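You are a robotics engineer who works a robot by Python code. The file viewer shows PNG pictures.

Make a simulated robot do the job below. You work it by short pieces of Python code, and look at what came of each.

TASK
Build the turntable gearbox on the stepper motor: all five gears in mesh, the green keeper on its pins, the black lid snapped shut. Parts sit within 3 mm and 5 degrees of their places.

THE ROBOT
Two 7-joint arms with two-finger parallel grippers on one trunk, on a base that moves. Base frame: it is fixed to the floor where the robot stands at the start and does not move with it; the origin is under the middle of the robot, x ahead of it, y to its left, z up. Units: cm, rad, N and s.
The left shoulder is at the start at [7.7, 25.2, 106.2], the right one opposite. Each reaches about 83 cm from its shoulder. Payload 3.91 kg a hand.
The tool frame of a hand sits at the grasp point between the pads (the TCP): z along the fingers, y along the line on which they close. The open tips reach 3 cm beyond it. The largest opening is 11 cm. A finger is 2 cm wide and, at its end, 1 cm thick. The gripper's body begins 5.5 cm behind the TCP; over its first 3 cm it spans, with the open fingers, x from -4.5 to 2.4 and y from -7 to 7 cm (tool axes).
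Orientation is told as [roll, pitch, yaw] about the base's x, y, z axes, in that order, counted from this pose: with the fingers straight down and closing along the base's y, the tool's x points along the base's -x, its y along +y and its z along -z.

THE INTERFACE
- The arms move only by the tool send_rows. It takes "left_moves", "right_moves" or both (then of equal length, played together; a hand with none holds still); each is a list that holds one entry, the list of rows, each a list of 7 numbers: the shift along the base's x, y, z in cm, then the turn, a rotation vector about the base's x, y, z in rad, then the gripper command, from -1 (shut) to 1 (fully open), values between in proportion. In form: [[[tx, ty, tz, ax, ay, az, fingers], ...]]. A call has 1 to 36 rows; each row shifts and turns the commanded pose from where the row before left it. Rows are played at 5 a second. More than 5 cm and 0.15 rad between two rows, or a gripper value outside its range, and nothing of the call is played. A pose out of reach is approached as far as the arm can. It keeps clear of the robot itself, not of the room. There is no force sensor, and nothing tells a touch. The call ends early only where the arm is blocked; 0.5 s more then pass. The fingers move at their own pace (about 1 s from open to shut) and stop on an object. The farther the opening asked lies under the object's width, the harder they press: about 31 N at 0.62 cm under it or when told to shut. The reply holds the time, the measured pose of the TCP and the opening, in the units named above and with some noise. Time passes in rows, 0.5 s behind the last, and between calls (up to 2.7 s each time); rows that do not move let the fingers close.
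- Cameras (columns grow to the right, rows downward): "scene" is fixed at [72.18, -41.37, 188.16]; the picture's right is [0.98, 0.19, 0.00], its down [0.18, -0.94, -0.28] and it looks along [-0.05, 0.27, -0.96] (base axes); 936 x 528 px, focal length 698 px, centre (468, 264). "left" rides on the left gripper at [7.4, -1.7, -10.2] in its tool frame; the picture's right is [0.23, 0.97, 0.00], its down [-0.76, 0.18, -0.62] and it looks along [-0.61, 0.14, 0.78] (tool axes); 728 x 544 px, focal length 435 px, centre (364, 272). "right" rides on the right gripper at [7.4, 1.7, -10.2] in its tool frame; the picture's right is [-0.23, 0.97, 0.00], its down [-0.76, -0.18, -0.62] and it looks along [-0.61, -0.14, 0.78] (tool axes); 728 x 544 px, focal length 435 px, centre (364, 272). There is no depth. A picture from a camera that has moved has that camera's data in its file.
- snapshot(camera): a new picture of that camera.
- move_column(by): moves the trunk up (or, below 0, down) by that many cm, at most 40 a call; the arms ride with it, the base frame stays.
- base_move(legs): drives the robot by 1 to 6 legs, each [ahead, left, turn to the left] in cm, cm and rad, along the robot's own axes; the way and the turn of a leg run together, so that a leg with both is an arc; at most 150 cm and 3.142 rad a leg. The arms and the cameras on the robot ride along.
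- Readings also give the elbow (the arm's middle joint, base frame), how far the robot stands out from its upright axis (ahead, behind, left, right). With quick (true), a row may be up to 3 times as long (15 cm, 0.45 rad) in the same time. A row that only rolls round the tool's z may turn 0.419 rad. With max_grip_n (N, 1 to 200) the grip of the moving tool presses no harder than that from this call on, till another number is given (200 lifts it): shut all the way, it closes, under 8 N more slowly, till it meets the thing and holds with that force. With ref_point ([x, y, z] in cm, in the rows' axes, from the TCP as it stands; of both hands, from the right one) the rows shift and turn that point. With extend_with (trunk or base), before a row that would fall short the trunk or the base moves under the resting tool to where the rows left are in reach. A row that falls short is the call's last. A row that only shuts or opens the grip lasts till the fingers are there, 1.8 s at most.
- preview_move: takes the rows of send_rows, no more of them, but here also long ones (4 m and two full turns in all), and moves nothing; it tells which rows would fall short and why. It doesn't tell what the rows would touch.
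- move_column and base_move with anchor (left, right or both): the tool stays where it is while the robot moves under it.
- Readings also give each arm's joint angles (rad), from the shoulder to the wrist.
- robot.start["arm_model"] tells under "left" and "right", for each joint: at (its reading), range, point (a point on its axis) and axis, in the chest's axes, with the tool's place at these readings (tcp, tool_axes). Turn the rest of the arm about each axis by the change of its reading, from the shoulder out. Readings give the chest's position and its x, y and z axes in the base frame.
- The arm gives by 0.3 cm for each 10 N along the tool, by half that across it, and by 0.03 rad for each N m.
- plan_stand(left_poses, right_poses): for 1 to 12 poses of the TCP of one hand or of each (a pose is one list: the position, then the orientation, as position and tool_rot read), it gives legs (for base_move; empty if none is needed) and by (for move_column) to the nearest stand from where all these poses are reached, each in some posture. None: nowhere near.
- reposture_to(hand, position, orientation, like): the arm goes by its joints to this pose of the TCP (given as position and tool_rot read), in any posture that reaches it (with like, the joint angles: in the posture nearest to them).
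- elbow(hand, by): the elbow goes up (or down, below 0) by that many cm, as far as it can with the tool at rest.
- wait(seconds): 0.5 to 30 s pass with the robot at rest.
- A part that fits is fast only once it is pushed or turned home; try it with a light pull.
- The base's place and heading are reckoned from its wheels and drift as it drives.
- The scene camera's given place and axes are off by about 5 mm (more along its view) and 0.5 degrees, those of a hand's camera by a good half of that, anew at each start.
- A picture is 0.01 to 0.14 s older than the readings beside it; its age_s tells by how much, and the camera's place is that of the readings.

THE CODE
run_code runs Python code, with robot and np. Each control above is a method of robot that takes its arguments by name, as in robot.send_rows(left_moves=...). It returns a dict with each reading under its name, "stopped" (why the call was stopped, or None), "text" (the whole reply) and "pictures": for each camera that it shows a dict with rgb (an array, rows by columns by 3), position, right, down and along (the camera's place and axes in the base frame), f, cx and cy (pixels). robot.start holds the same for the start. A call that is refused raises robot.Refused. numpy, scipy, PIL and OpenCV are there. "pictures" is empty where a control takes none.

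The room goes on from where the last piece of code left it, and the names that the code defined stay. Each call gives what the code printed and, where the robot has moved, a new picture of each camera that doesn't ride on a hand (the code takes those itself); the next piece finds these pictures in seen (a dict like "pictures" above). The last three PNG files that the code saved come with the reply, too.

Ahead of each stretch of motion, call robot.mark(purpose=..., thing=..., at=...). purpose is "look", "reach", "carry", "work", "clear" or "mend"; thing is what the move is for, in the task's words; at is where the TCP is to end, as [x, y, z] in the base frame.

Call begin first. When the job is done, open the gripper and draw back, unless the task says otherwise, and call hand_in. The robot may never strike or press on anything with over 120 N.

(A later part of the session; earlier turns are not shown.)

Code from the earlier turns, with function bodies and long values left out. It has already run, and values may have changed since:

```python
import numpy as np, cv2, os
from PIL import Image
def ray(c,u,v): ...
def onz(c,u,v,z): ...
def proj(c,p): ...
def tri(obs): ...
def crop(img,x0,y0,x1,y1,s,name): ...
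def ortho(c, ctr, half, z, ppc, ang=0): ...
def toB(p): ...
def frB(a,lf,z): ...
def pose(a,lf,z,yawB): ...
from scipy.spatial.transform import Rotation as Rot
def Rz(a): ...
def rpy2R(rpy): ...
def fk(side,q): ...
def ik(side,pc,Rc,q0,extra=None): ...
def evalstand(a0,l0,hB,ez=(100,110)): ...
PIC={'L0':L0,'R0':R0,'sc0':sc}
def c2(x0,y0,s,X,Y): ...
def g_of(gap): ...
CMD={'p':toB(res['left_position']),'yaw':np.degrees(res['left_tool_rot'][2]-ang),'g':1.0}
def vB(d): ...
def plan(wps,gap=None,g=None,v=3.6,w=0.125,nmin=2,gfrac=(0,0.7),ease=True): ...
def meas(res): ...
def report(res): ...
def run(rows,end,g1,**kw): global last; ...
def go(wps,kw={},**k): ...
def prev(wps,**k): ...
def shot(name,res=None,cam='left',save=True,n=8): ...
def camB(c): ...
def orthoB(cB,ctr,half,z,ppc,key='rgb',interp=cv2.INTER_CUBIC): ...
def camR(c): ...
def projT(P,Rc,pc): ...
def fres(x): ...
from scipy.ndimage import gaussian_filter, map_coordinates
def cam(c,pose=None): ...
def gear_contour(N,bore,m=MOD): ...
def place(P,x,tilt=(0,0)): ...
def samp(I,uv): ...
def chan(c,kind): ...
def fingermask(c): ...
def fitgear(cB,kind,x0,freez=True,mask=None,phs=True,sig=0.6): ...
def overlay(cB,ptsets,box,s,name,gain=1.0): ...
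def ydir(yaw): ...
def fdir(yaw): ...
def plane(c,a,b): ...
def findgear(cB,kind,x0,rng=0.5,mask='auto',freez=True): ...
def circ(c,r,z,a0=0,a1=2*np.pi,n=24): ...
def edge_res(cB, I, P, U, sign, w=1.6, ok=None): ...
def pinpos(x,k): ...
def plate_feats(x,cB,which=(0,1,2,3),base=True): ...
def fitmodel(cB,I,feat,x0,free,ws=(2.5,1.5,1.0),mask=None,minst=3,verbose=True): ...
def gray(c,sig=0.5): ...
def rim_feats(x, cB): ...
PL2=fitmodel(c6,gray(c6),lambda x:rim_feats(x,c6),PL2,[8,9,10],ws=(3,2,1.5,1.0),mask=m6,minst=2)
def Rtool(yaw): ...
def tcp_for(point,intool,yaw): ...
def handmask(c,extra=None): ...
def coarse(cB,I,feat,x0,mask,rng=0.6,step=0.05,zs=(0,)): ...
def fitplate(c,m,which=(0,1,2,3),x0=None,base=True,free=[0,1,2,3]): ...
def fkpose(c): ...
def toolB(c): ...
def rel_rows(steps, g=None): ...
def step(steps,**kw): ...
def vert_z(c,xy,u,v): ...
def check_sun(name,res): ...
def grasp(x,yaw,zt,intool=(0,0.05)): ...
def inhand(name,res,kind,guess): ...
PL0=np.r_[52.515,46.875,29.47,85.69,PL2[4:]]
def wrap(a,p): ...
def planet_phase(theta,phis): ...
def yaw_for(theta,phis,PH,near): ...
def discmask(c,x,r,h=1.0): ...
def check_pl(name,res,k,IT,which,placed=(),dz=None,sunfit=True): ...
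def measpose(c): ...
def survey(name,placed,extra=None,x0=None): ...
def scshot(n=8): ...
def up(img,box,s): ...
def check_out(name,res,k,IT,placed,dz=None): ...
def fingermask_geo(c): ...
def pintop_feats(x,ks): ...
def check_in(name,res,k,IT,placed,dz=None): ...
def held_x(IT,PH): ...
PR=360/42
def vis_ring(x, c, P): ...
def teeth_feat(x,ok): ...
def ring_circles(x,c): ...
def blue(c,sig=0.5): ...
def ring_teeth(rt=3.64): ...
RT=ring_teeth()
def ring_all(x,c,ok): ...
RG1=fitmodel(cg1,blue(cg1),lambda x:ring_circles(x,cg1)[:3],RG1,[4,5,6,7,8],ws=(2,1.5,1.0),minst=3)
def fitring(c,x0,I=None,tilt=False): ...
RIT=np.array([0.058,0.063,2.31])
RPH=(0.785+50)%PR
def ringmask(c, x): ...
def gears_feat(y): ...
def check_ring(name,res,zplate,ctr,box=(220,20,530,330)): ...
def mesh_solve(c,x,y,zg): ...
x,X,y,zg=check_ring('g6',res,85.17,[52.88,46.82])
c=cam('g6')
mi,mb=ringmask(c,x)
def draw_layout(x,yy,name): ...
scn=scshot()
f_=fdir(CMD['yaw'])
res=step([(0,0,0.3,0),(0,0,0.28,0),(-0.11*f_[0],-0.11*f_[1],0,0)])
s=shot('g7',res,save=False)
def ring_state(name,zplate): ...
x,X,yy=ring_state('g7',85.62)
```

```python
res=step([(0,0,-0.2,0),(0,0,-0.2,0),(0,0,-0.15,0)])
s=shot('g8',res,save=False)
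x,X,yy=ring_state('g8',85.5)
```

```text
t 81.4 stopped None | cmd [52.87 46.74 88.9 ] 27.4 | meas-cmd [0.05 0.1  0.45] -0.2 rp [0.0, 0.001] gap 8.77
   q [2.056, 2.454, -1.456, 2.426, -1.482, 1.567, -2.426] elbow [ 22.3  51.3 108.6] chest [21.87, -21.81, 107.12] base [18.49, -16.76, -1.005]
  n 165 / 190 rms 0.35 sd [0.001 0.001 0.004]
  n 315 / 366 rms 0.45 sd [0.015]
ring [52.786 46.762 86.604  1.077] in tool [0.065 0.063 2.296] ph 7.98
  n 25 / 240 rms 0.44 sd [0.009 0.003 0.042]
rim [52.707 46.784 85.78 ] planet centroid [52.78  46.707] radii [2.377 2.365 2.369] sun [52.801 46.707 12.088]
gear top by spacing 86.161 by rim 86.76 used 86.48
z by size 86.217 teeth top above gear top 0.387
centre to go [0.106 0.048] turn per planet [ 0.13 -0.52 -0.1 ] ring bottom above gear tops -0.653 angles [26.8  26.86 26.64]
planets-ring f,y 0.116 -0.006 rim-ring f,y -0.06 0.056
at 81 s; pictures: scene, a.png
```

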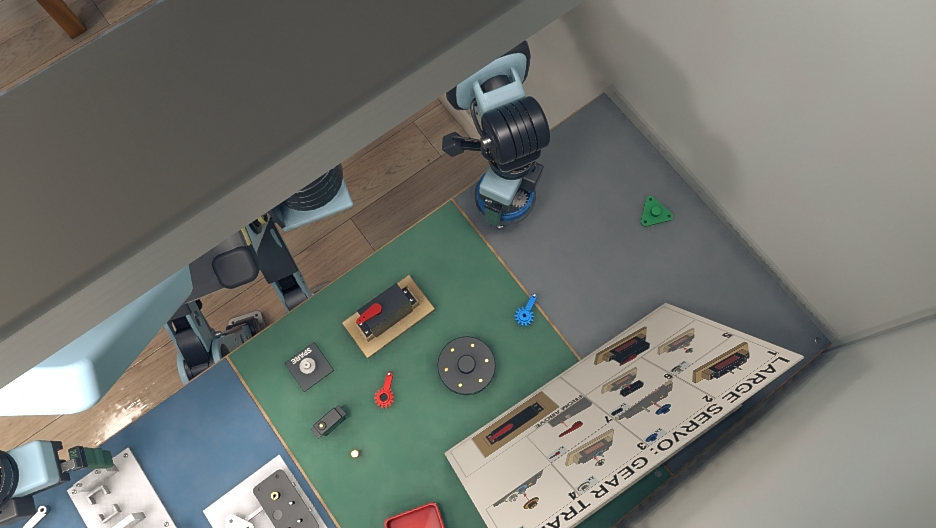

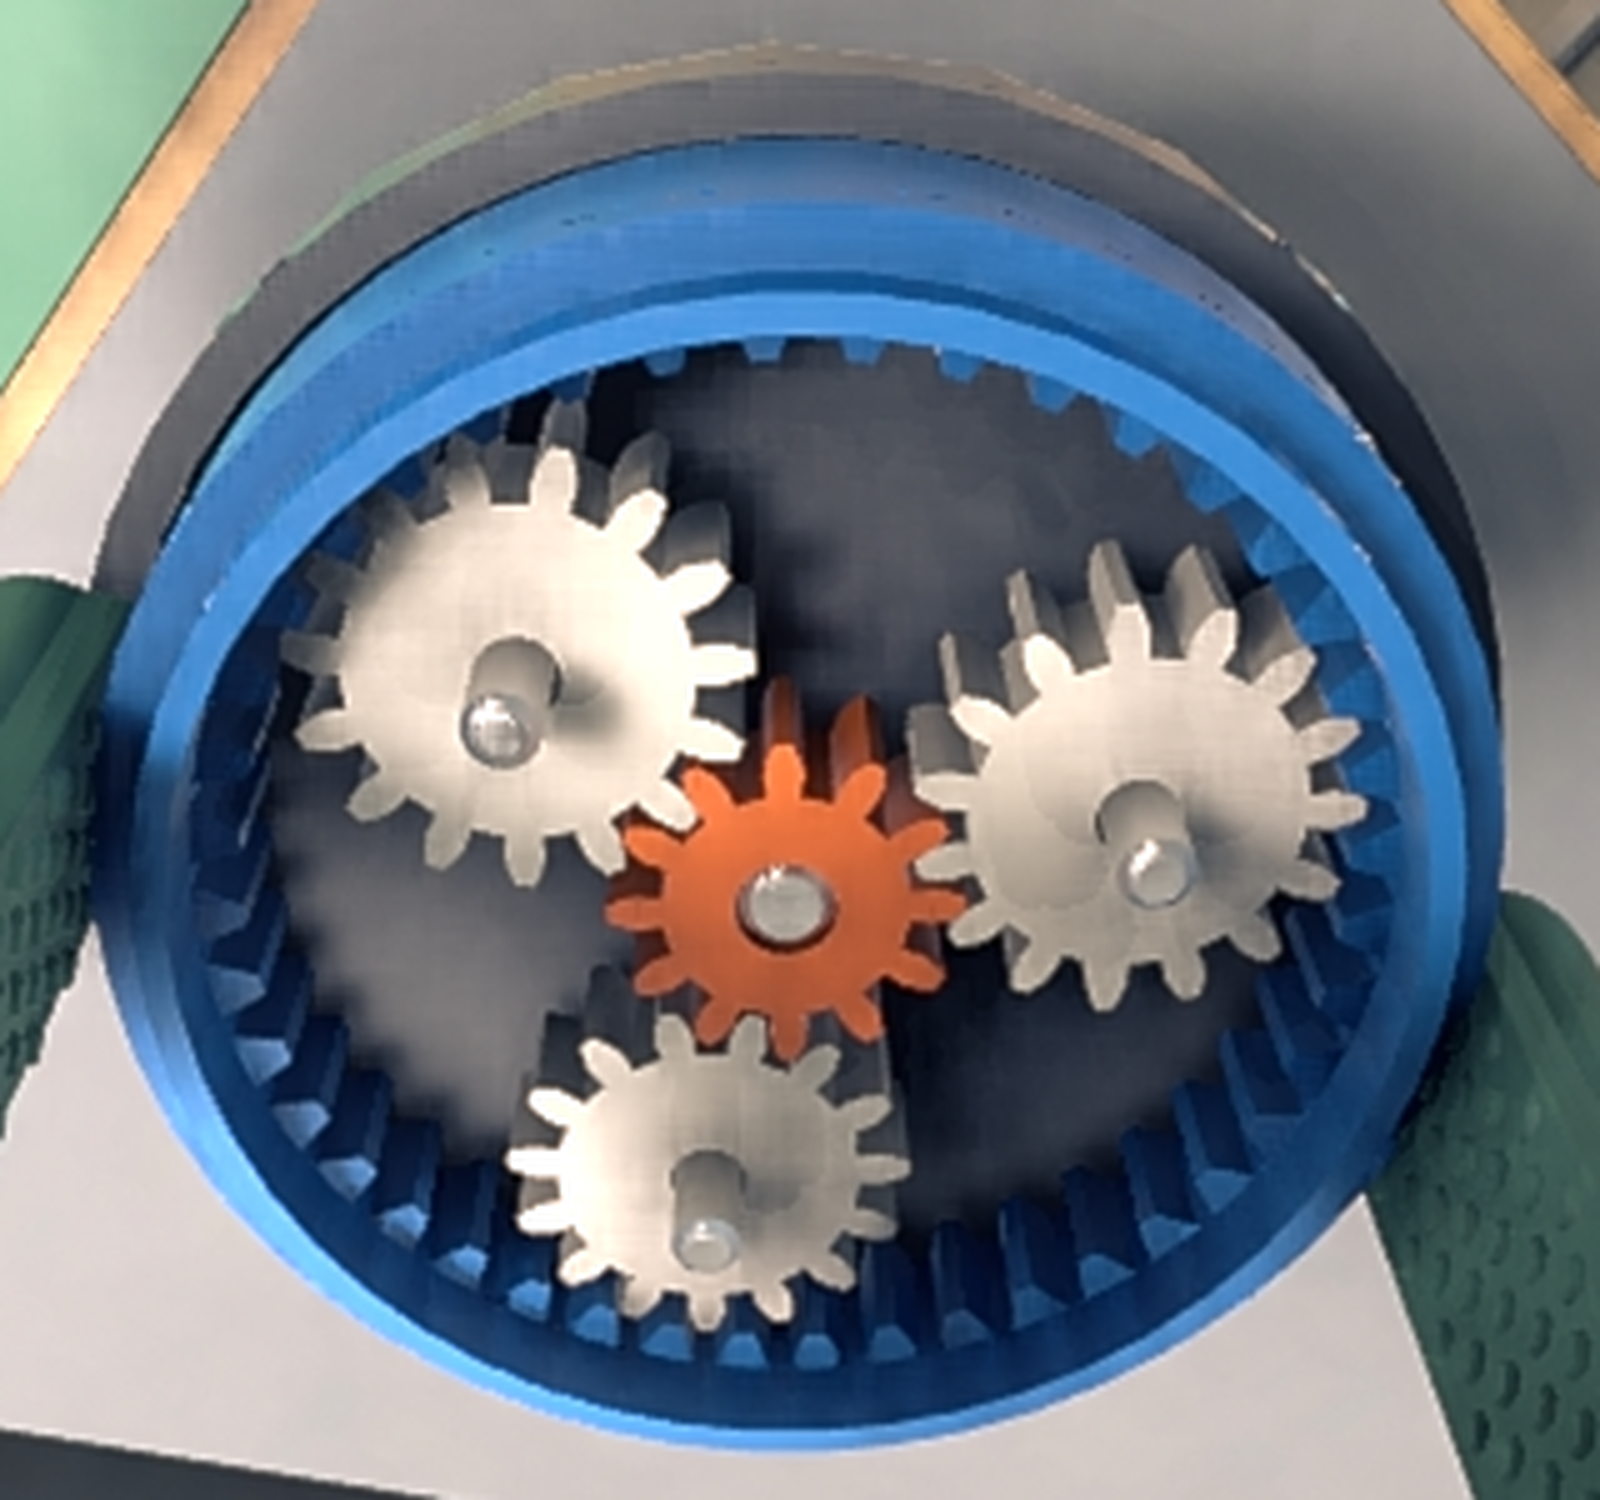

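```python
res=step([(0,0,0.3,0),(0.045*f_[0],0.045*f_[1],0.24,0)])
s=shot('g9',res,save=False)
x,X,yy=ring_state('g9',85.68)
Image.fromarray(np.vstack([np.clip(up(PIC[k]['rgb'],(240,35,520,130),5)*1.6,0,255).astype(np.uint8) for k in('g6','g8','g9')])).save('b.png');os.remove('a.png')
```

```text
t 82.1 stopped None | cmd [52.91 46.76 89.44] 27.4 | meas-cmd [-0.07  0.04  0.16] -0.2 rp [0.001, 0.002] gap 8.77
   q [2.053, 2.454, -1.449, 2.428, -1.477, 1.569, -2.424] elbow [ 22.6  51.5 108.3] chest [21.98, -21.76, 107.03] base [18.49, -16.76, -1.005]
  n 167 / 190 rms 0.34 sd [0.001 0.001 0.004]
  n 298 / 366 rms 0.45 sd [0.015]
ring [52.825 46.782 87.146  1.085] in tool [0.066 0.063 2.294] ph 7.99
  n 43 / 240 rms 0.27 sd [0.002 0.002 0.015]
rim [52.916 46.801 85.721] planet centroid [52.937 46.84 ] radii [2.431 2.42  2.42 ] sun [52.959 46.842 12.09 ]
gear top by spacing 86.626 by rim 86.701 used 86.66
z by size 86.701 teeth top above gear top 0.444
centre to go [0.094 0.042] turn per planet [ 0.12 -0.46 -0.1 ] ring bottom above gear tops -0.596 angles [26.78 26.94 26.63]
planets-ring f,y 0.103 -0.006 rim-ring f,y 0.089 -0.025
at 82 s; pictures: scene, b.png
```

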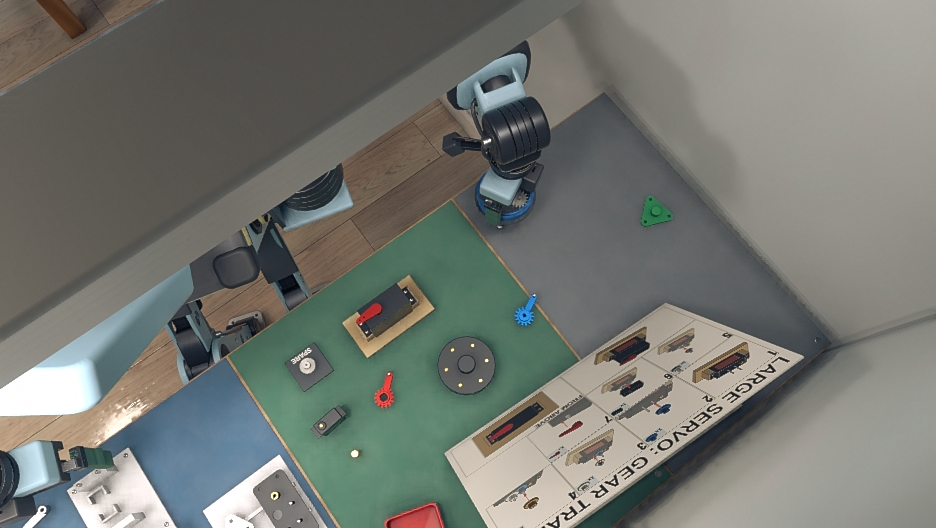

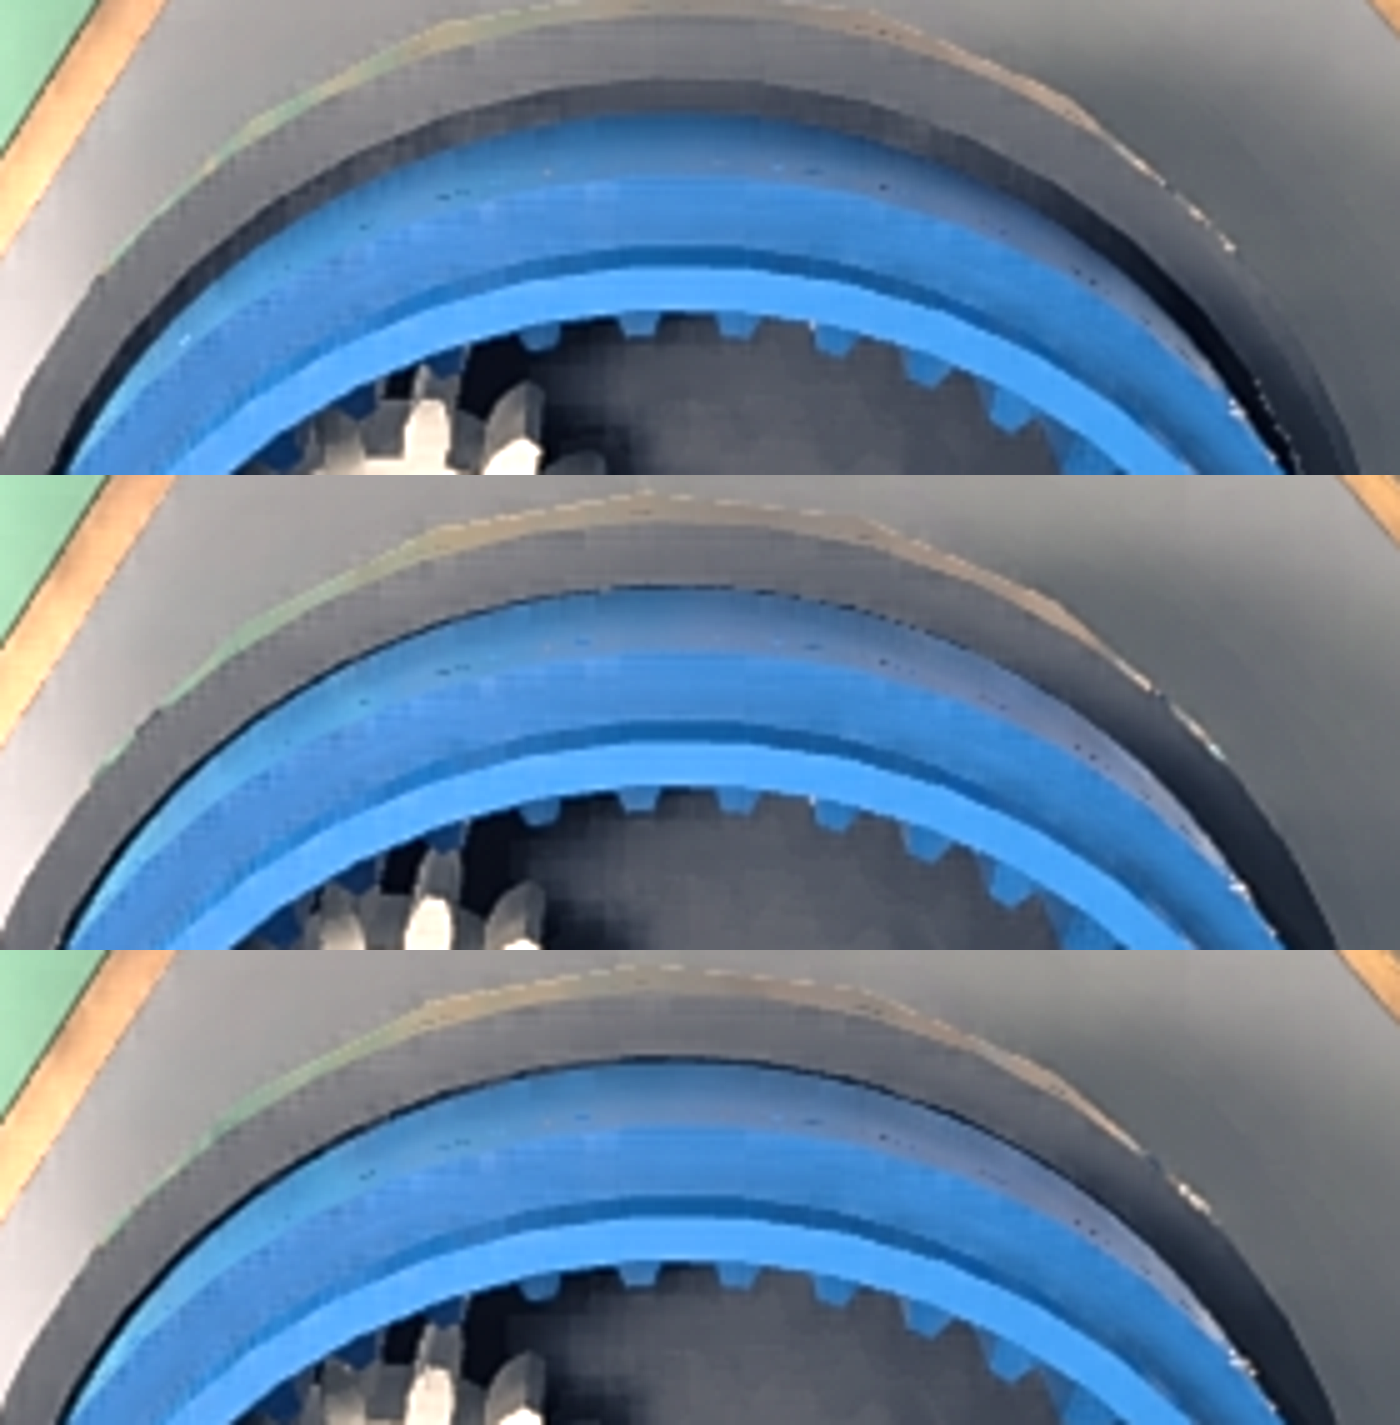

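```python
y_=ydir(CMD['yaw']);dd=0.04*f_-0.02*y_
robot.mark(purpose='clear',thing='blue ring gear',at=[float(v) for v in frB(CMD['p'][0],CMD['p'][1],93)])
res=step([(dd[0],dd[1],0,0),(0,0,0,0),(0,0,0,0,g_of(10.2))])
s=shot('g10',res,save=False)
RIT0=RIT.copy();RIT=RIT0+[0,0,0.33]
c=cam('g10');p,R=toolB(s);x0=RG1.copy();x0[:3]=p+R@RIT;x0[3]=(CMD['yaw']+RPH)%PR
xr,xt,ok=fitring(c,x0);RIT=R.T@(xr[:3]-p);print('in tool',RIT.round(3))
x,X,yy=ring_state('g10',85.72)
```

```text
t 83.0 stopped None | cmd [52.96 46.76 89.44] 27.4 | meas-cmd [0.1  0.14 0.03] -0.26 rp [0.002, 0.002] gap 10.17
   q [2.051, 2.45, -1.449, 2.426, -1.475, 1.569, -2.423] elbow [ 22.2  51.5 108.5] chest [21.98, -21.75, 107.04] base [18.49, -16.76, -1.005]
  n 127 / 130 rms 0.24 sd [0.002 0.002 0.004]
  n 299 / 366 rms 0.38 sd [0.003 0.003 0.006 0.014]
by lip [52.95  46.8   86.848  1.085] by teeth [52.97  46.812 86.808  1.086]
in tool [-0.013  0.041  2.592]
  n 174 / 190 rms 0.32 sd [0.001 0.001 0.003]
  n 319 / 366 rms 0.43 sd [0.016]
ring [52.95  46.799 86.845  1.085] in tool [-0.013  0.041  2.595] ph 7.99
  n 63 / 240 rms 0.22 sd [0.002 0.002 0.011]
rim [52.895 46.796 85.67 ] planet centroid [52.892 46.807] radii [2.403 2.411 2.407] sun [52.901 46.803 12.19 ]
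gear top by spacing 86.575 by rim 86.65 used 86.7
z by size 86.66 teeth top above gear top 0.185
centre to go [-0.041  0.023] turn per planet [ 0.29 -0.54  0.53] ring bottom above gear tops -0.855 angles [26.98 26.95 27.14]
planets-ring f,y -0.026 0.039 rim-ring f,y -0.051 0.022
at 83 s; pictures: scene, a.png
```

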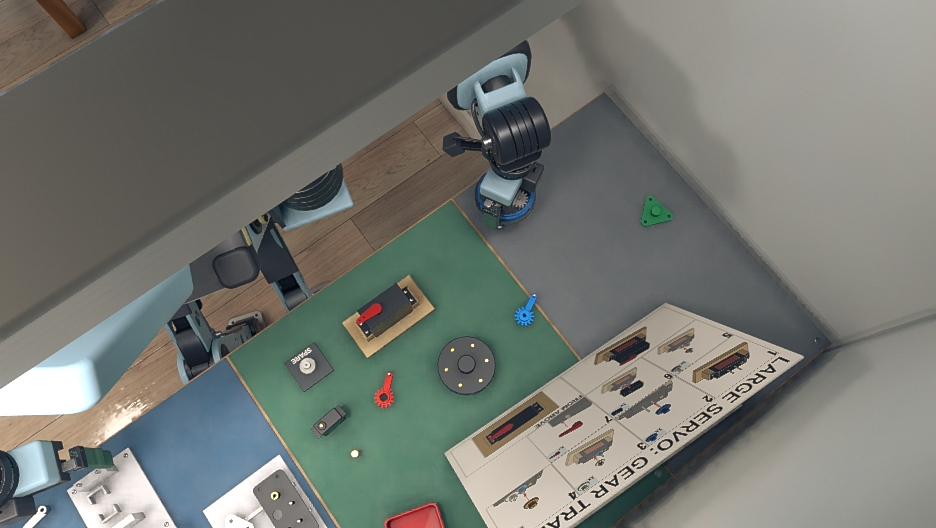

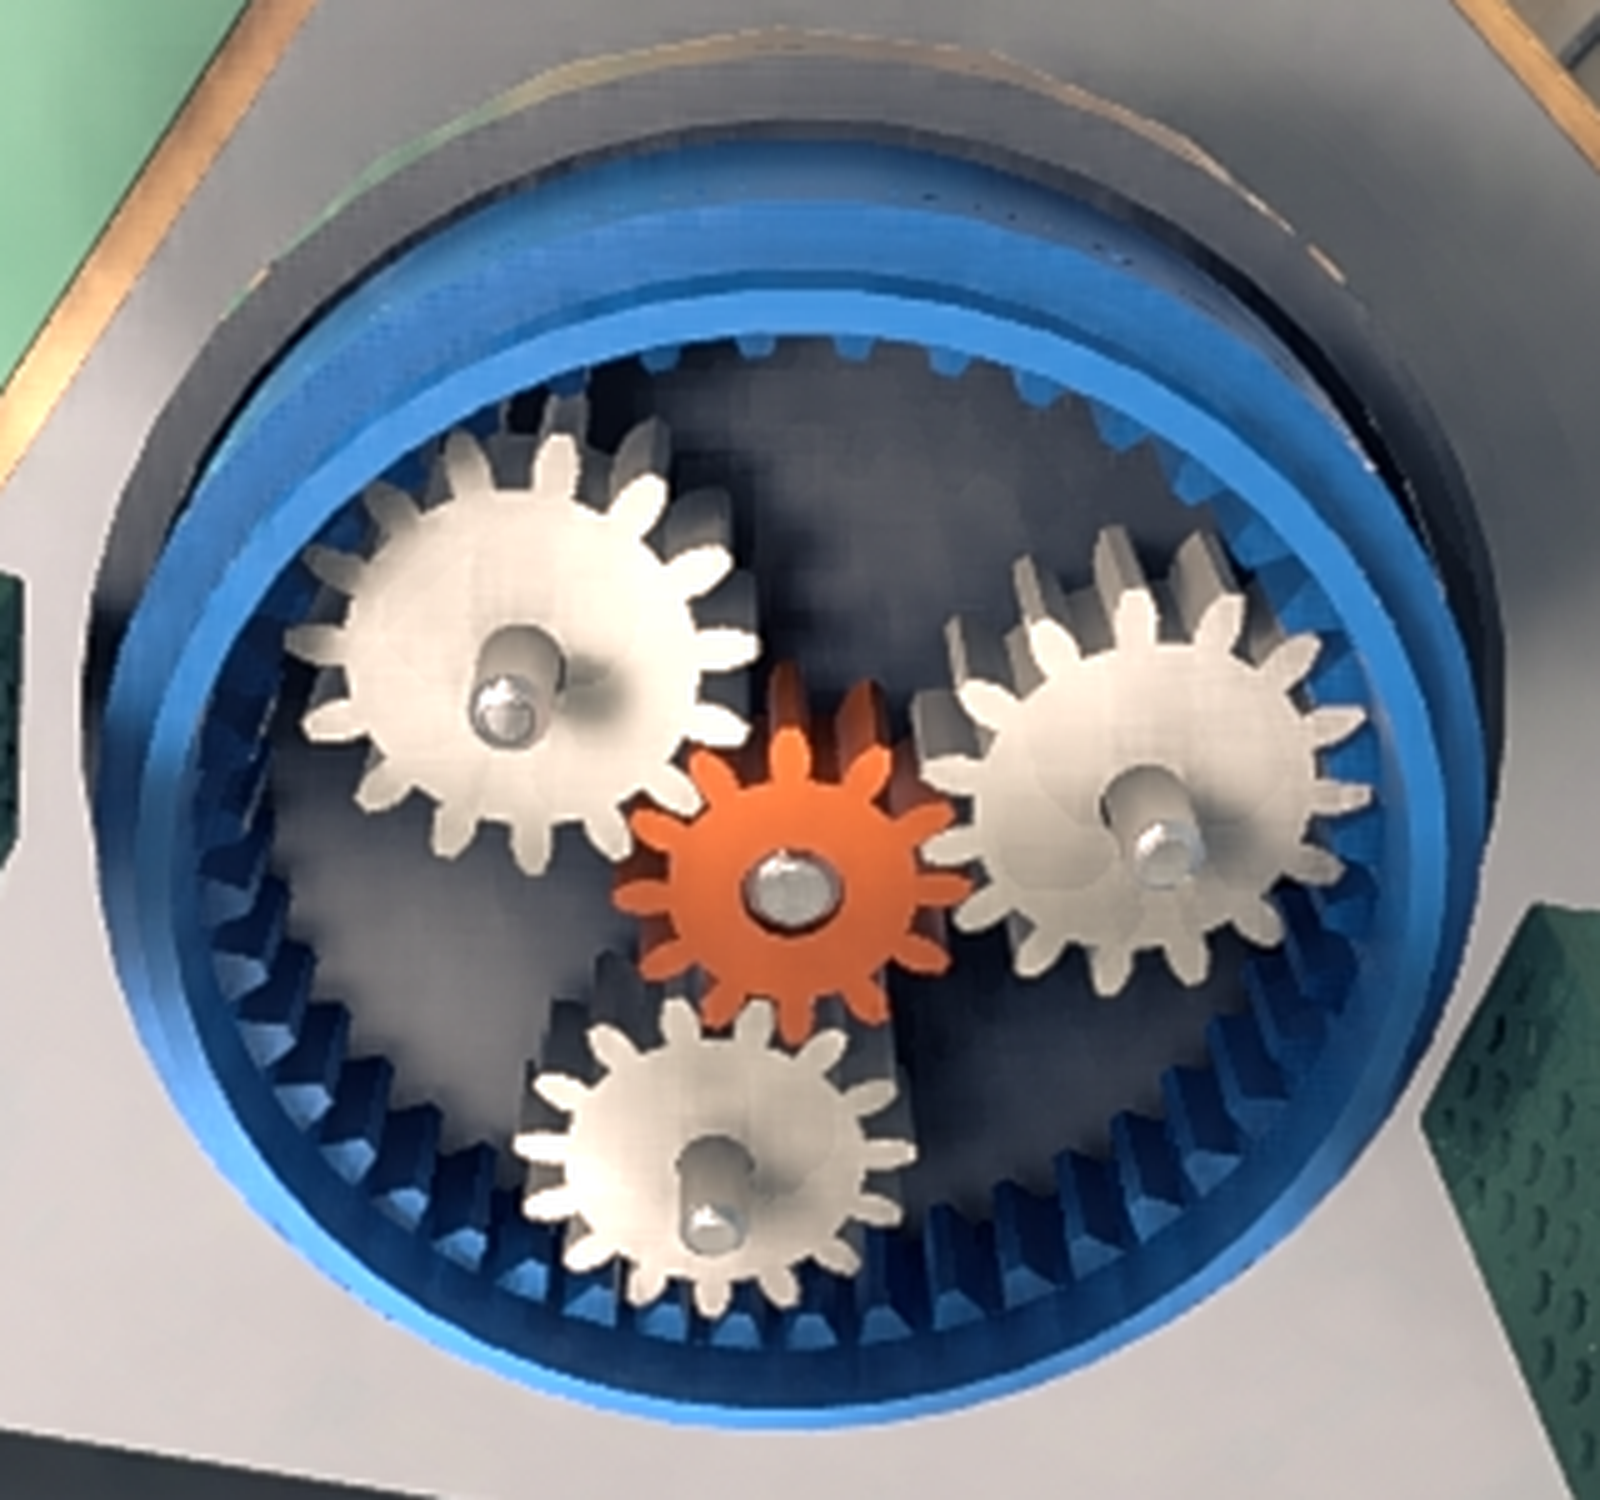

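```python
def tilted(Fs,x,t):
    out=[]
    for P,U,sg in Fs:
        Rm=Rot.from_rotvec([t[0],t[1],0]).as_matrix();out.append(((P-x[:3])@Rm.T+x[:3],U,sg))
    return out
def ring_tilt(name,x0):
    c=cam(name);ok=vis_ring(x0,c,place(RT[0],x0[:4]));yaw=PIC[name]['cmd']['yaw']
    ft=lambda x:tilted(ring_circles(x,c)[:2],x,x[10:12])
    x=fitmodel(c,blue(c),ft,np.r_[x0[:10],0,0],[0,1,2,10,11],ws=(2,1.5,1.0),minst=3,verbose=False)
    t=x[10:12];print(name,x[:3].round(3),'tilt about f, y (deg)',np.degrees([t@fdir(yaw),t@ydir(yaw)]).round(2));return x
for k,it in[('g2',RIT0),('g7',RIT0),('g9',RIT0),('g10',RIT)]:
    p,R=toolB(PIC[k]);x0=RG1.copy();x0[:3]=p+R@it;x0[3]=(PIC[k]['cmd']['yaw']+RPH)%PR;ring_tilt(k,x0)
ring_tilt('g1',RG1)
def plate_tilt(name,X,m,which):
    c=cam(name);yaw=PIC[name]['cmd']['yaw']
    ft=lambda x:tilted(rim_feats(x,c),np.r_[x[:2],x[3]],x[11:13])
    x=fitmodel(c,gray(c),ft,np.r_[X[:11],0,0],[0,1,3,11,12],ws=(2,1.5,1.0),minst=2,mask=m,verbose=False)
    t=x[11:13];print(name,'plate',x[[0,1,3]].round(3),'tilt about f, y',np.degrees([t@fdir(yaw),t@ydir(yaw)]).round(2))
for k,xx in[('s8',[52.524,46.867,29.443,85.711]),('s15',[52.5,46.863,29.363,85.661]),('u6',[52.794,46.832,26.7,85.851])]:
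    plate_tilt(k,np.r_[xx,PL2[4:]],handmask(PIC[k]),())
c=cam('g10');ft=lambda y:tilted(gears_feat(y),np.r_[y[10:12],y[0]],y[13:15])
mi,mb=ringmask(c,x);yt=fitmodel(c,gaussian_filter(PIC['g10']['avg'][...,0],0.5),ft,np.r_[yy,0,0],list(range(15)),ws=(1.5,1.0,1.0),mask=mi,minst=6,verbose=False)
print('gears',yt[0].round(3),np.degrees([yt[13:15]@f_,yt[13:15]@y_]).round(2))
```

```text
g2 [56.031 -8.373 80.686] tilt about f, y (deg) [-0.09 -0.34]
g7 [52.801 46.772 87.126] tilt about f, y (deg) [-0.14 -0.53]
g9 [52.839 46.793 87.119] tilt about f, y (deg) [-0.14 -0.51]
g10 [52.957 46.806 86.832] tilt about f, y (deg) [-0.23 -0.34]
g1 [56.056 -8.423 80.498] tilt about f, y (deg) [-0.27 -0.34]
s8 plate [52.519 46.872 85.703] tilt about f, y [-0.14 -0.28]
s15 plate [52.498 46.865 85.658] tilt about f, y [-0.12 -0.12]
u6 plate [52.791 46.836 85.856] tilt about f, y [-0.27  0.  ]
gears 86.661 [-0.22  0.01]
at 83 s; pictures: none, as the robot has not moved
```

```python
XR=x.copy();PL0[:4]=[52.9,46.8,26.95,85.68]
# keeper x: a,l,ztop of plate,rot, hole r, knob r, knob h, corner r, thickness
def keeper_feats(x,c,holes=(0,1,2),knob=True,edges=True):
    Fs=[];H=[x[:2]+2.43*fdir(x[3]+120*k) for k in range(3)]
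    for k in holes: Fs.append(circ(H[k],x[4],x[2],n=20)+(-1,))
    if edges:
        for k in range(3):
            a=np.radians(x[3]+120*k);Fs.append(circ(H[k],x[7],x[2],a-1.0,a+1.0,10)+(0,))
            n=fdir(x[3]+120*k+60);s_=np.linspace(0.05,0.95,16)[:,None];P=H[k]*(1-s_)+H[(k+1)%3]*s_+x[7]*n
            Fs.append((np.c_[P,np.full(16,x[2])],np.tile(np.r_[n,0],(16,1)),0))
    if knob:
        v=c['position'][:2]-x[:2];a=np.arctan2(v[1],v[0])
        Fs.append(circ(x[:2],x[5],x[2]+x[6],n=36)+(0,));Fs.append(circ(x[:2],x[5],x[2],a-1.2,a+1.2,16)+(0,))
    return Fs
def green(c,sig=0.5): return gaussian_filter(c['avg'][...,1],sig)
c=cam('s1');Q=np.array([onz(c,*c2(485,100,9,*uv),79.75) for uv in [(560,234),(236,782),(841,674)]]);ce=Q.mean(0)
print(ce,np.linalg.norm(Q-ce,axis=1),np.degrees(np.arctan2(*(Q-ce)[:,1::-1].T))%120)
print('knob top',vert_z(c,ce[:2],*c2(485,100,9,590,630)))
KP=np.r_[ce,np.mean(np.degrees(np.arctan2(*(Q-ce)[:,1::-1].T))%120),0.3,0.8,0.8,0.68,0.35]
KP=fitmodel(c,green(c),lambda x:keeper_feats(x,c),KP,list(range(8)),ws=(3,2,1.5,1.0),minst=3);print(KP.round(3))
overlay(c,[f[0] for f in keeper_feats(KP,c)],(485,100,605,210),9,'a.png',1.3)
crop(PIC['q1']['rgb'],0,0,130,110,8,'b.png');crop(PIC['s2']['rgb'],615,125,728,260,8,'c.png')
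```

```text
[68.40598542 66.46488896 79.75      ] [2.41776432 2.40433574 2.41165447] [37.00176855 36.98595144 36.71758906]
knob top 80.68138192924553
  n 188 / 190 rms 0.18 sd [0.013 0.016 0.033 0.059 0.002 0.003 0.009 0.003]
[68.321 66.576 79.545 36.924  0.273  0.818  0.906  0.728  0.35 ]
at 83 s; pictures: a.png, b.png, c.png
```

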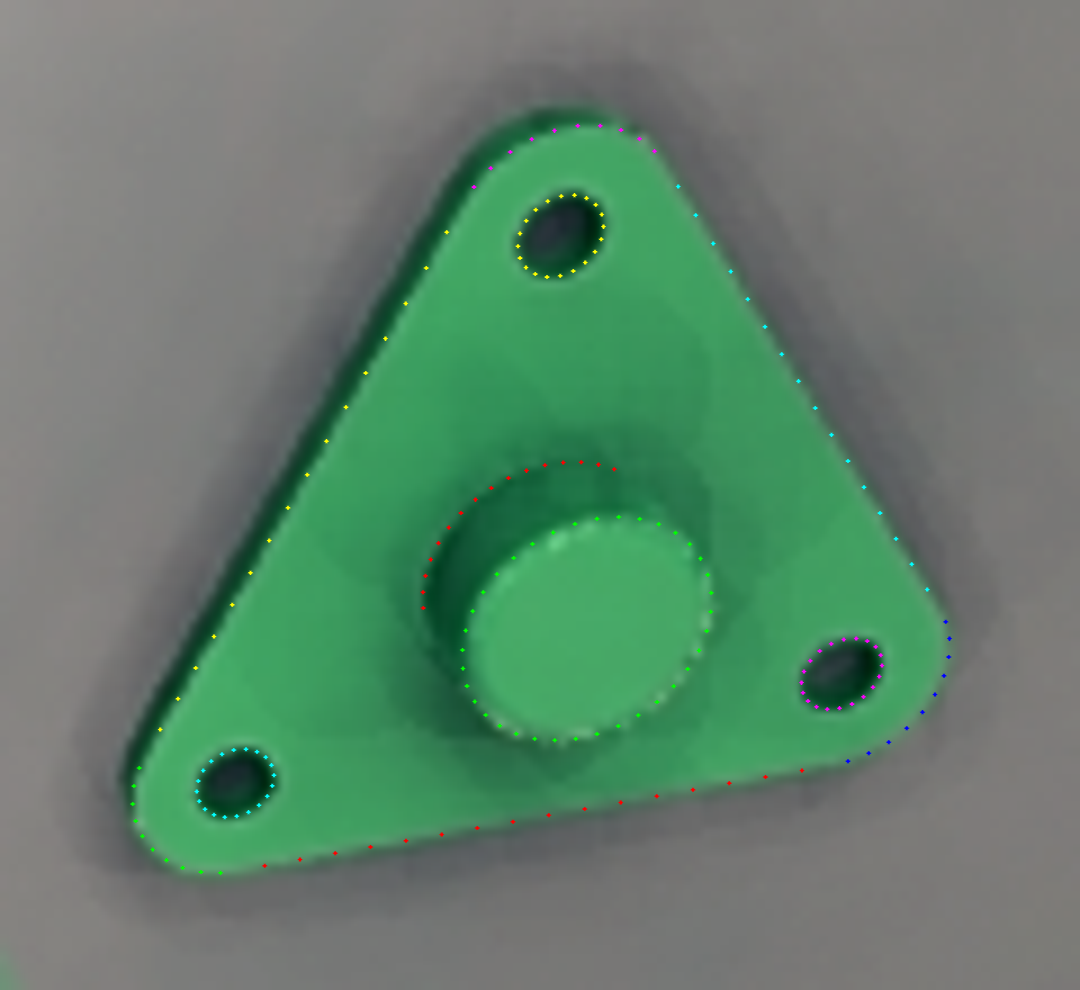

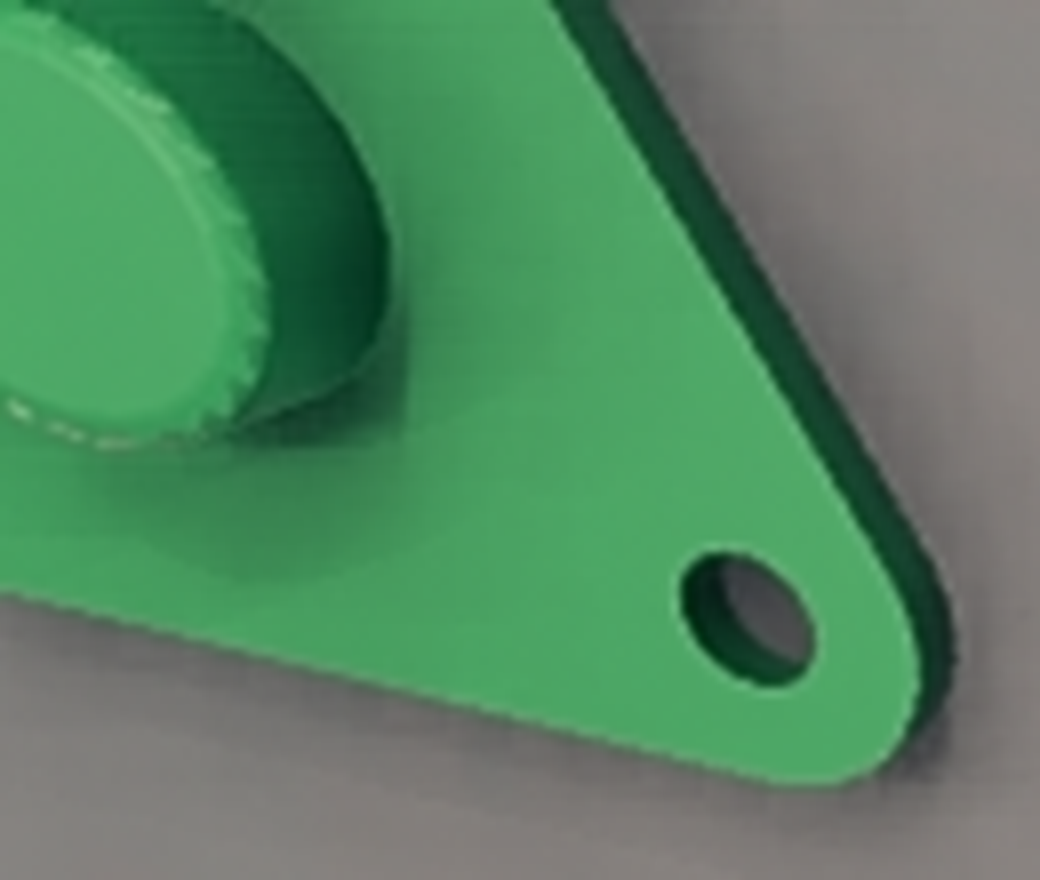

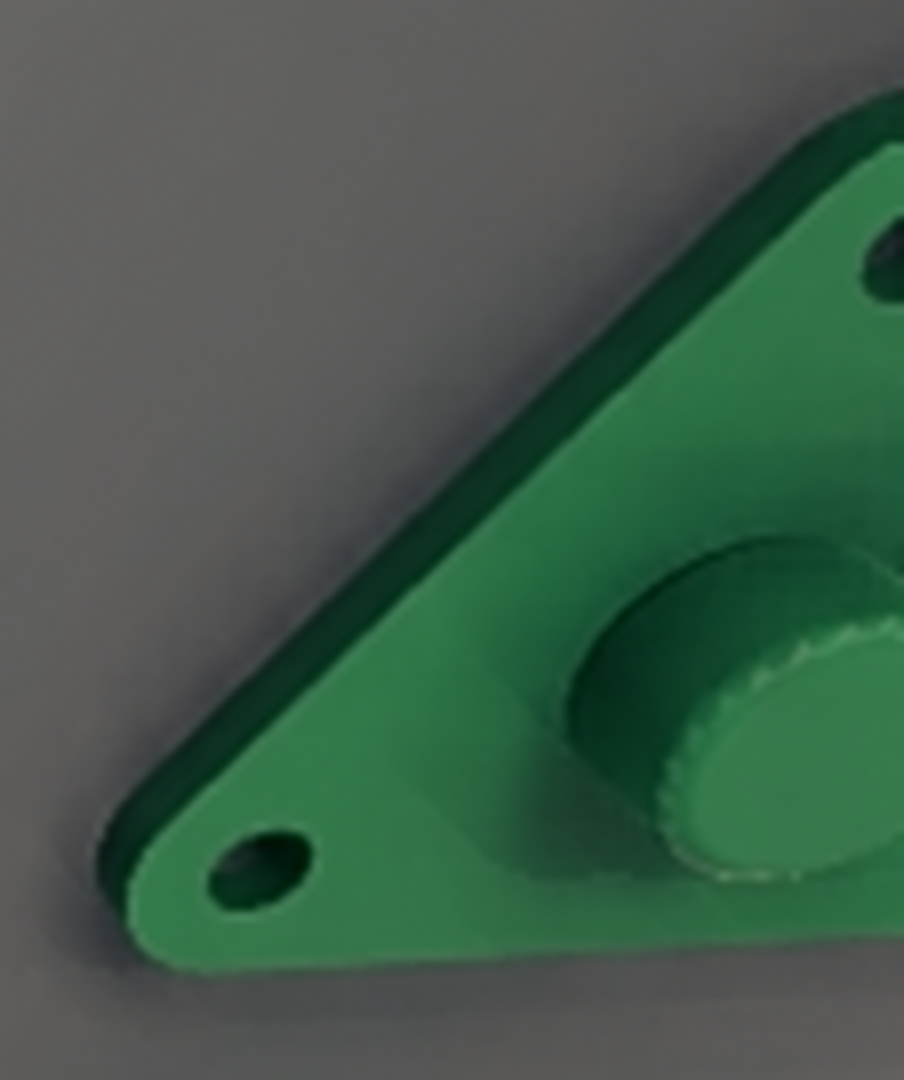

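```python
res=step([(0,0,1.0,0),(0,0,2.4,0)])
s=shot('g11',res,save=False);crop(s['rgb'],240,10,510,270,4,'a.png')
robot.mark(purpose='reach',thing='green keeper',at=[float(v) for v in frB(68.4,66.4,83.2)])
res=go([(58,54,93.5,42),(66.5,64.3,90.5,62),(68.4,66.4,86.8,66.9)],gap=3.6,gfrac=(0,0.6))
s=shot('k1',res);c=cam('k1')
def fitkeeper(name,x0,free=[0,1,2,3],rng=0.4,holes=(0,1,2)):
    s=PIC[name];c=cam(name);m=cv2.dilate(fingermask_geo(s).astype(np.uint8),np.ones((7,7),np.uint8))>0;x=np.array(x0,float)
    A=s['avg'];I=gaussian_filter(A[...,1]-0.5*A[...,0],0.5);ft=lambda x:keeper_feats(x,c,holes=holes)
    if rng>0: x[:3]+=coarse(c,gaussian_filter(I,0.6),ft,x,m,rng=rng,zs=(-0.15,0,0.15))
    x=fitmodel(c,I,ft,x,free,ws=(2.5,1.5,1.0),mask=m,minst=3);print('keeper',x.round(3));return x
K1=fitkeeper('k1',np.r_[68.4,66.45,79.7,KP[3:]])
overlay(c,[f[0] for f in keeper_feats(K1,c)],(270,70,480,250),6,'b.png',1.2)
```

```text
t 84.0 stopped None | cmd [52.96 46.76 92.84] 27.4 | meas-cmd [-0.02  0.14  0.01] -0.26 rp [0.002, 0.002] gap 10.17
   q [2.046, 2.447, -1.307, 2.409, -1.37, 1.656, -2.423] elbow [ 22.5  51.3 108.7] chest [22.1, -21.86, 106.89] base [18.49, -16.76, -1.005]
t 86.1 stopped None | cmd [68.4 66.4 86.8] 66.9 | meas-cmd [ 0.02  0.05 -0.01] 0.05 rp [0.004, 0.006] gap 3.59
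   q [1.915, 1.916, -1.456, 1.389, -1.478, 1.496, -2.234] elbow [ 39.8  55.8 107.8] chest [22.11, -21.87, 106.87] base [18.49, -16.76, -1.005]
  n 172 / 190 rms 0.21 sd [0.002 0.004 0.01  0.05 ]
keeper [68.526 66.385 79.778 36.714  0.273  0.818  0.906  0.728  0.35 ]
at 86 s; pictures: scene, a.png, k1.png, b.png
```

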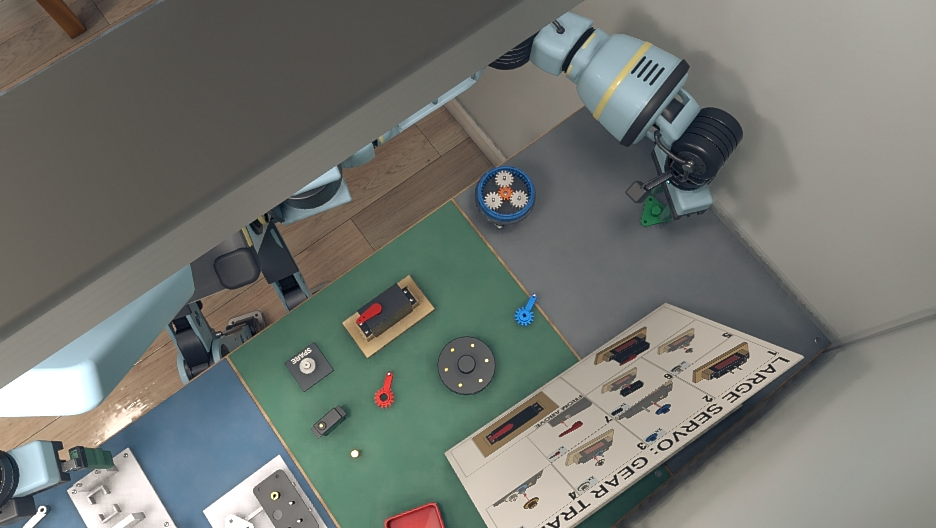

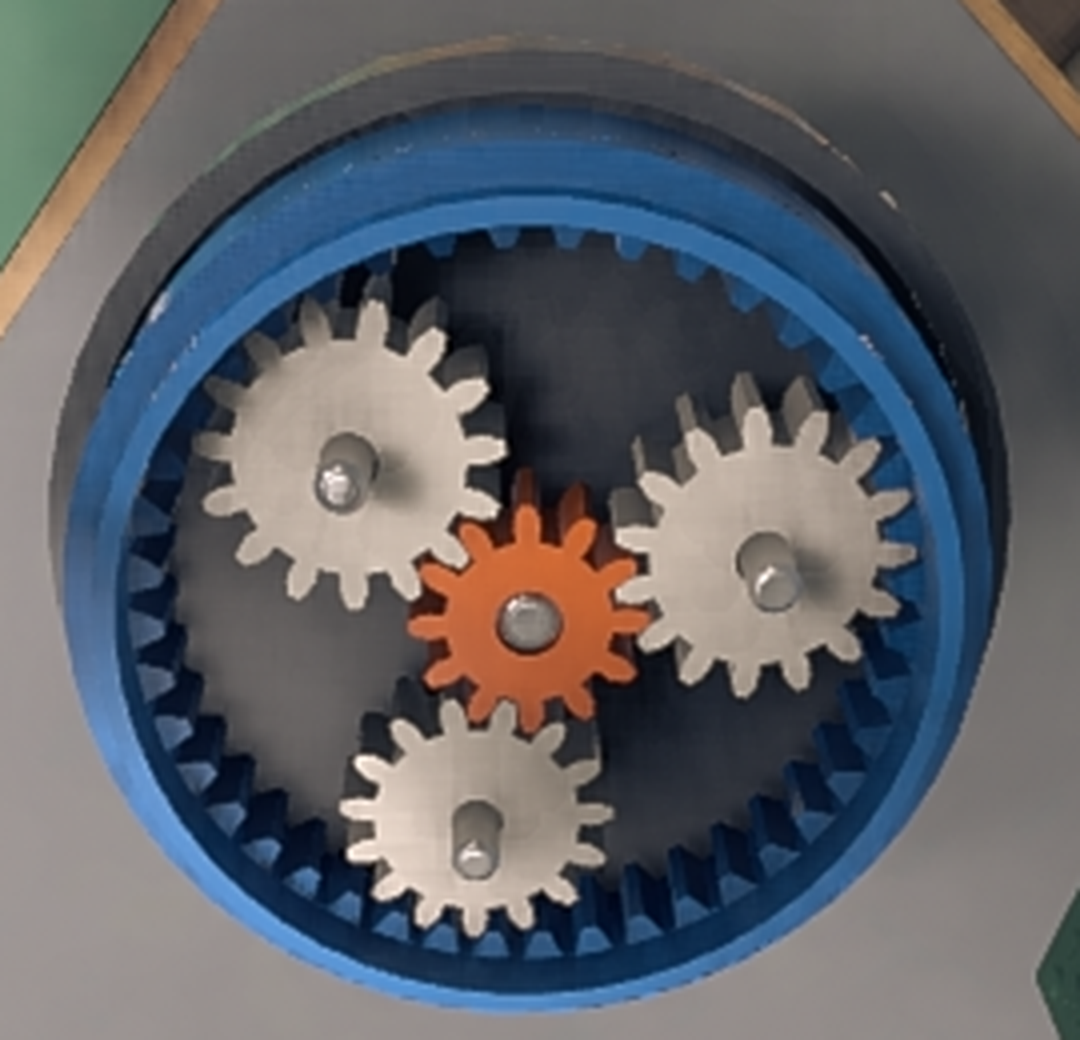

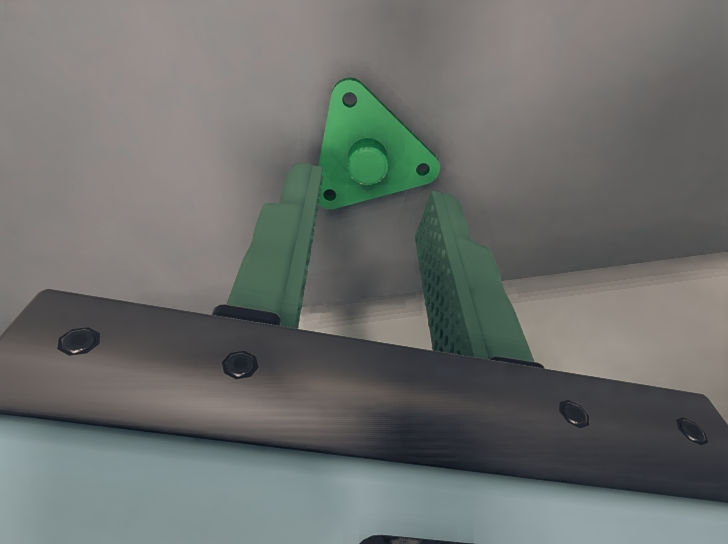

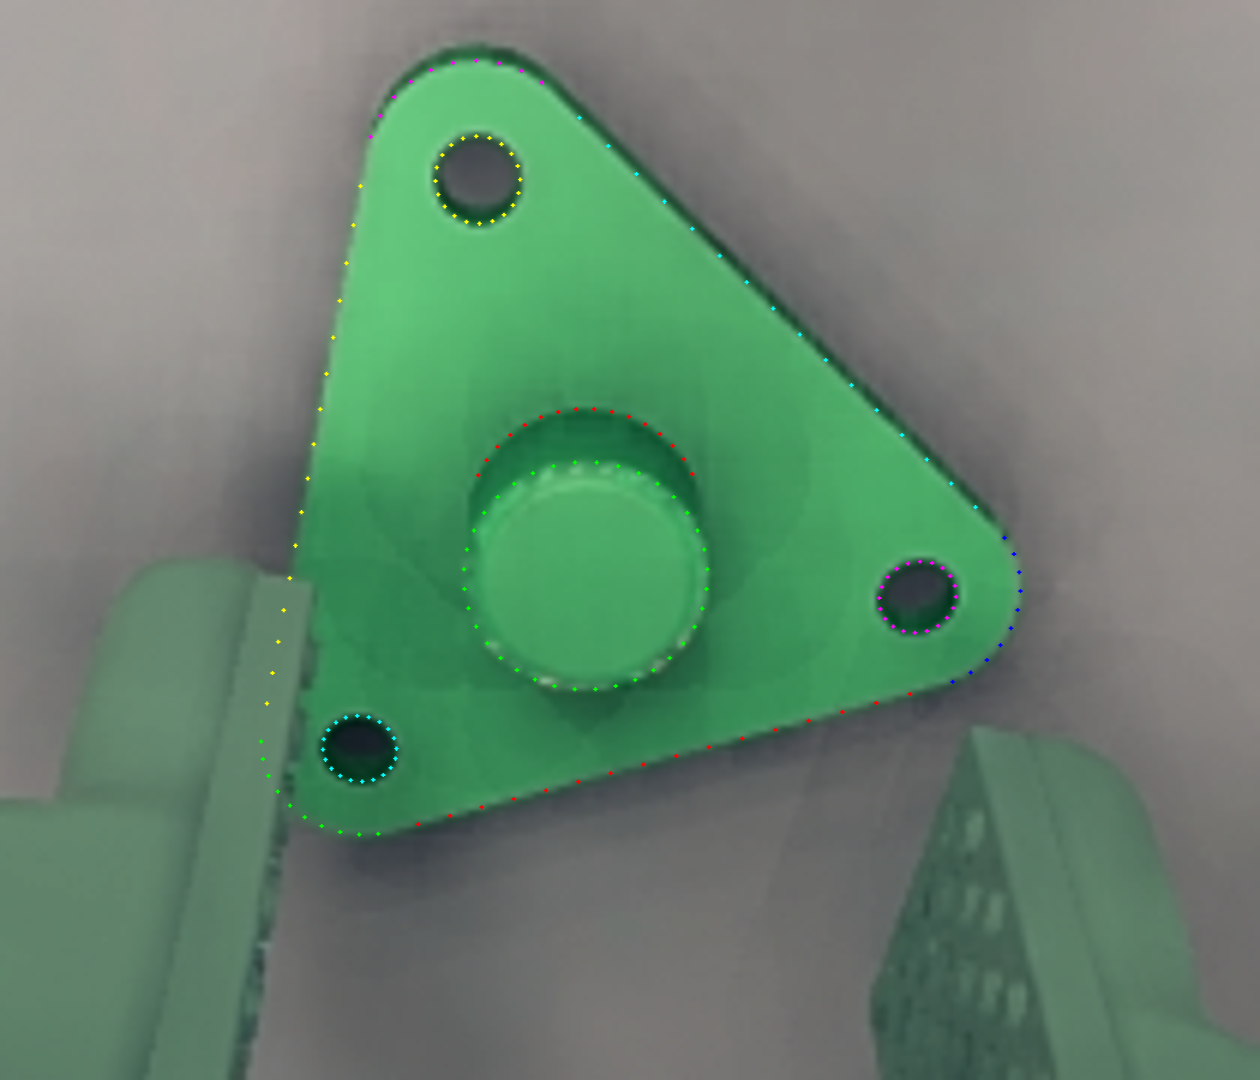

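```python
res=grasp(K1,66.7,3.53,intool=(-0.04,0.05))
s=shot('k2',res,save=False);c=cam('k2')
K2=fitkeeper('k2',K1,rng=0.25);p,R=toolB(s);KIT=R.T@(K2[:3]-p);KPH=K2[3]-CMD['yaw'];print(KIT.round(3),KPH)
overlay(c,[f[0] for f in keeper_feats(K2,c)],(280,90,490,280),6,'b.png',1.3)
```

```text
t 88.0 stopped None | cmd [68.56 66.33 83.31] 66.7 | meas-cmd [ 0.   -0.11  0.15] 0.19 rp [0.001, 0.002] gap 1.47
   q [1.89, 1.906, -1.545, 1.395, -1.452, 1.384, -2.232] elbow [ 40.3  55.7 107.9] chest [22.09, -21.87, 106.87] base [18.49, -16.76, -1.005]
  n 83 / 190 rms 0.26 sd [0.002 0.006 0.013 0.071]
keeper [68.553 66.447 79.832 36.947  0.273  0.818  0.906  0.728  0.35 ]
[-0.107  0.049  3.475] -29.753176553671963
at 88 s; pictures: scene, b.png
```

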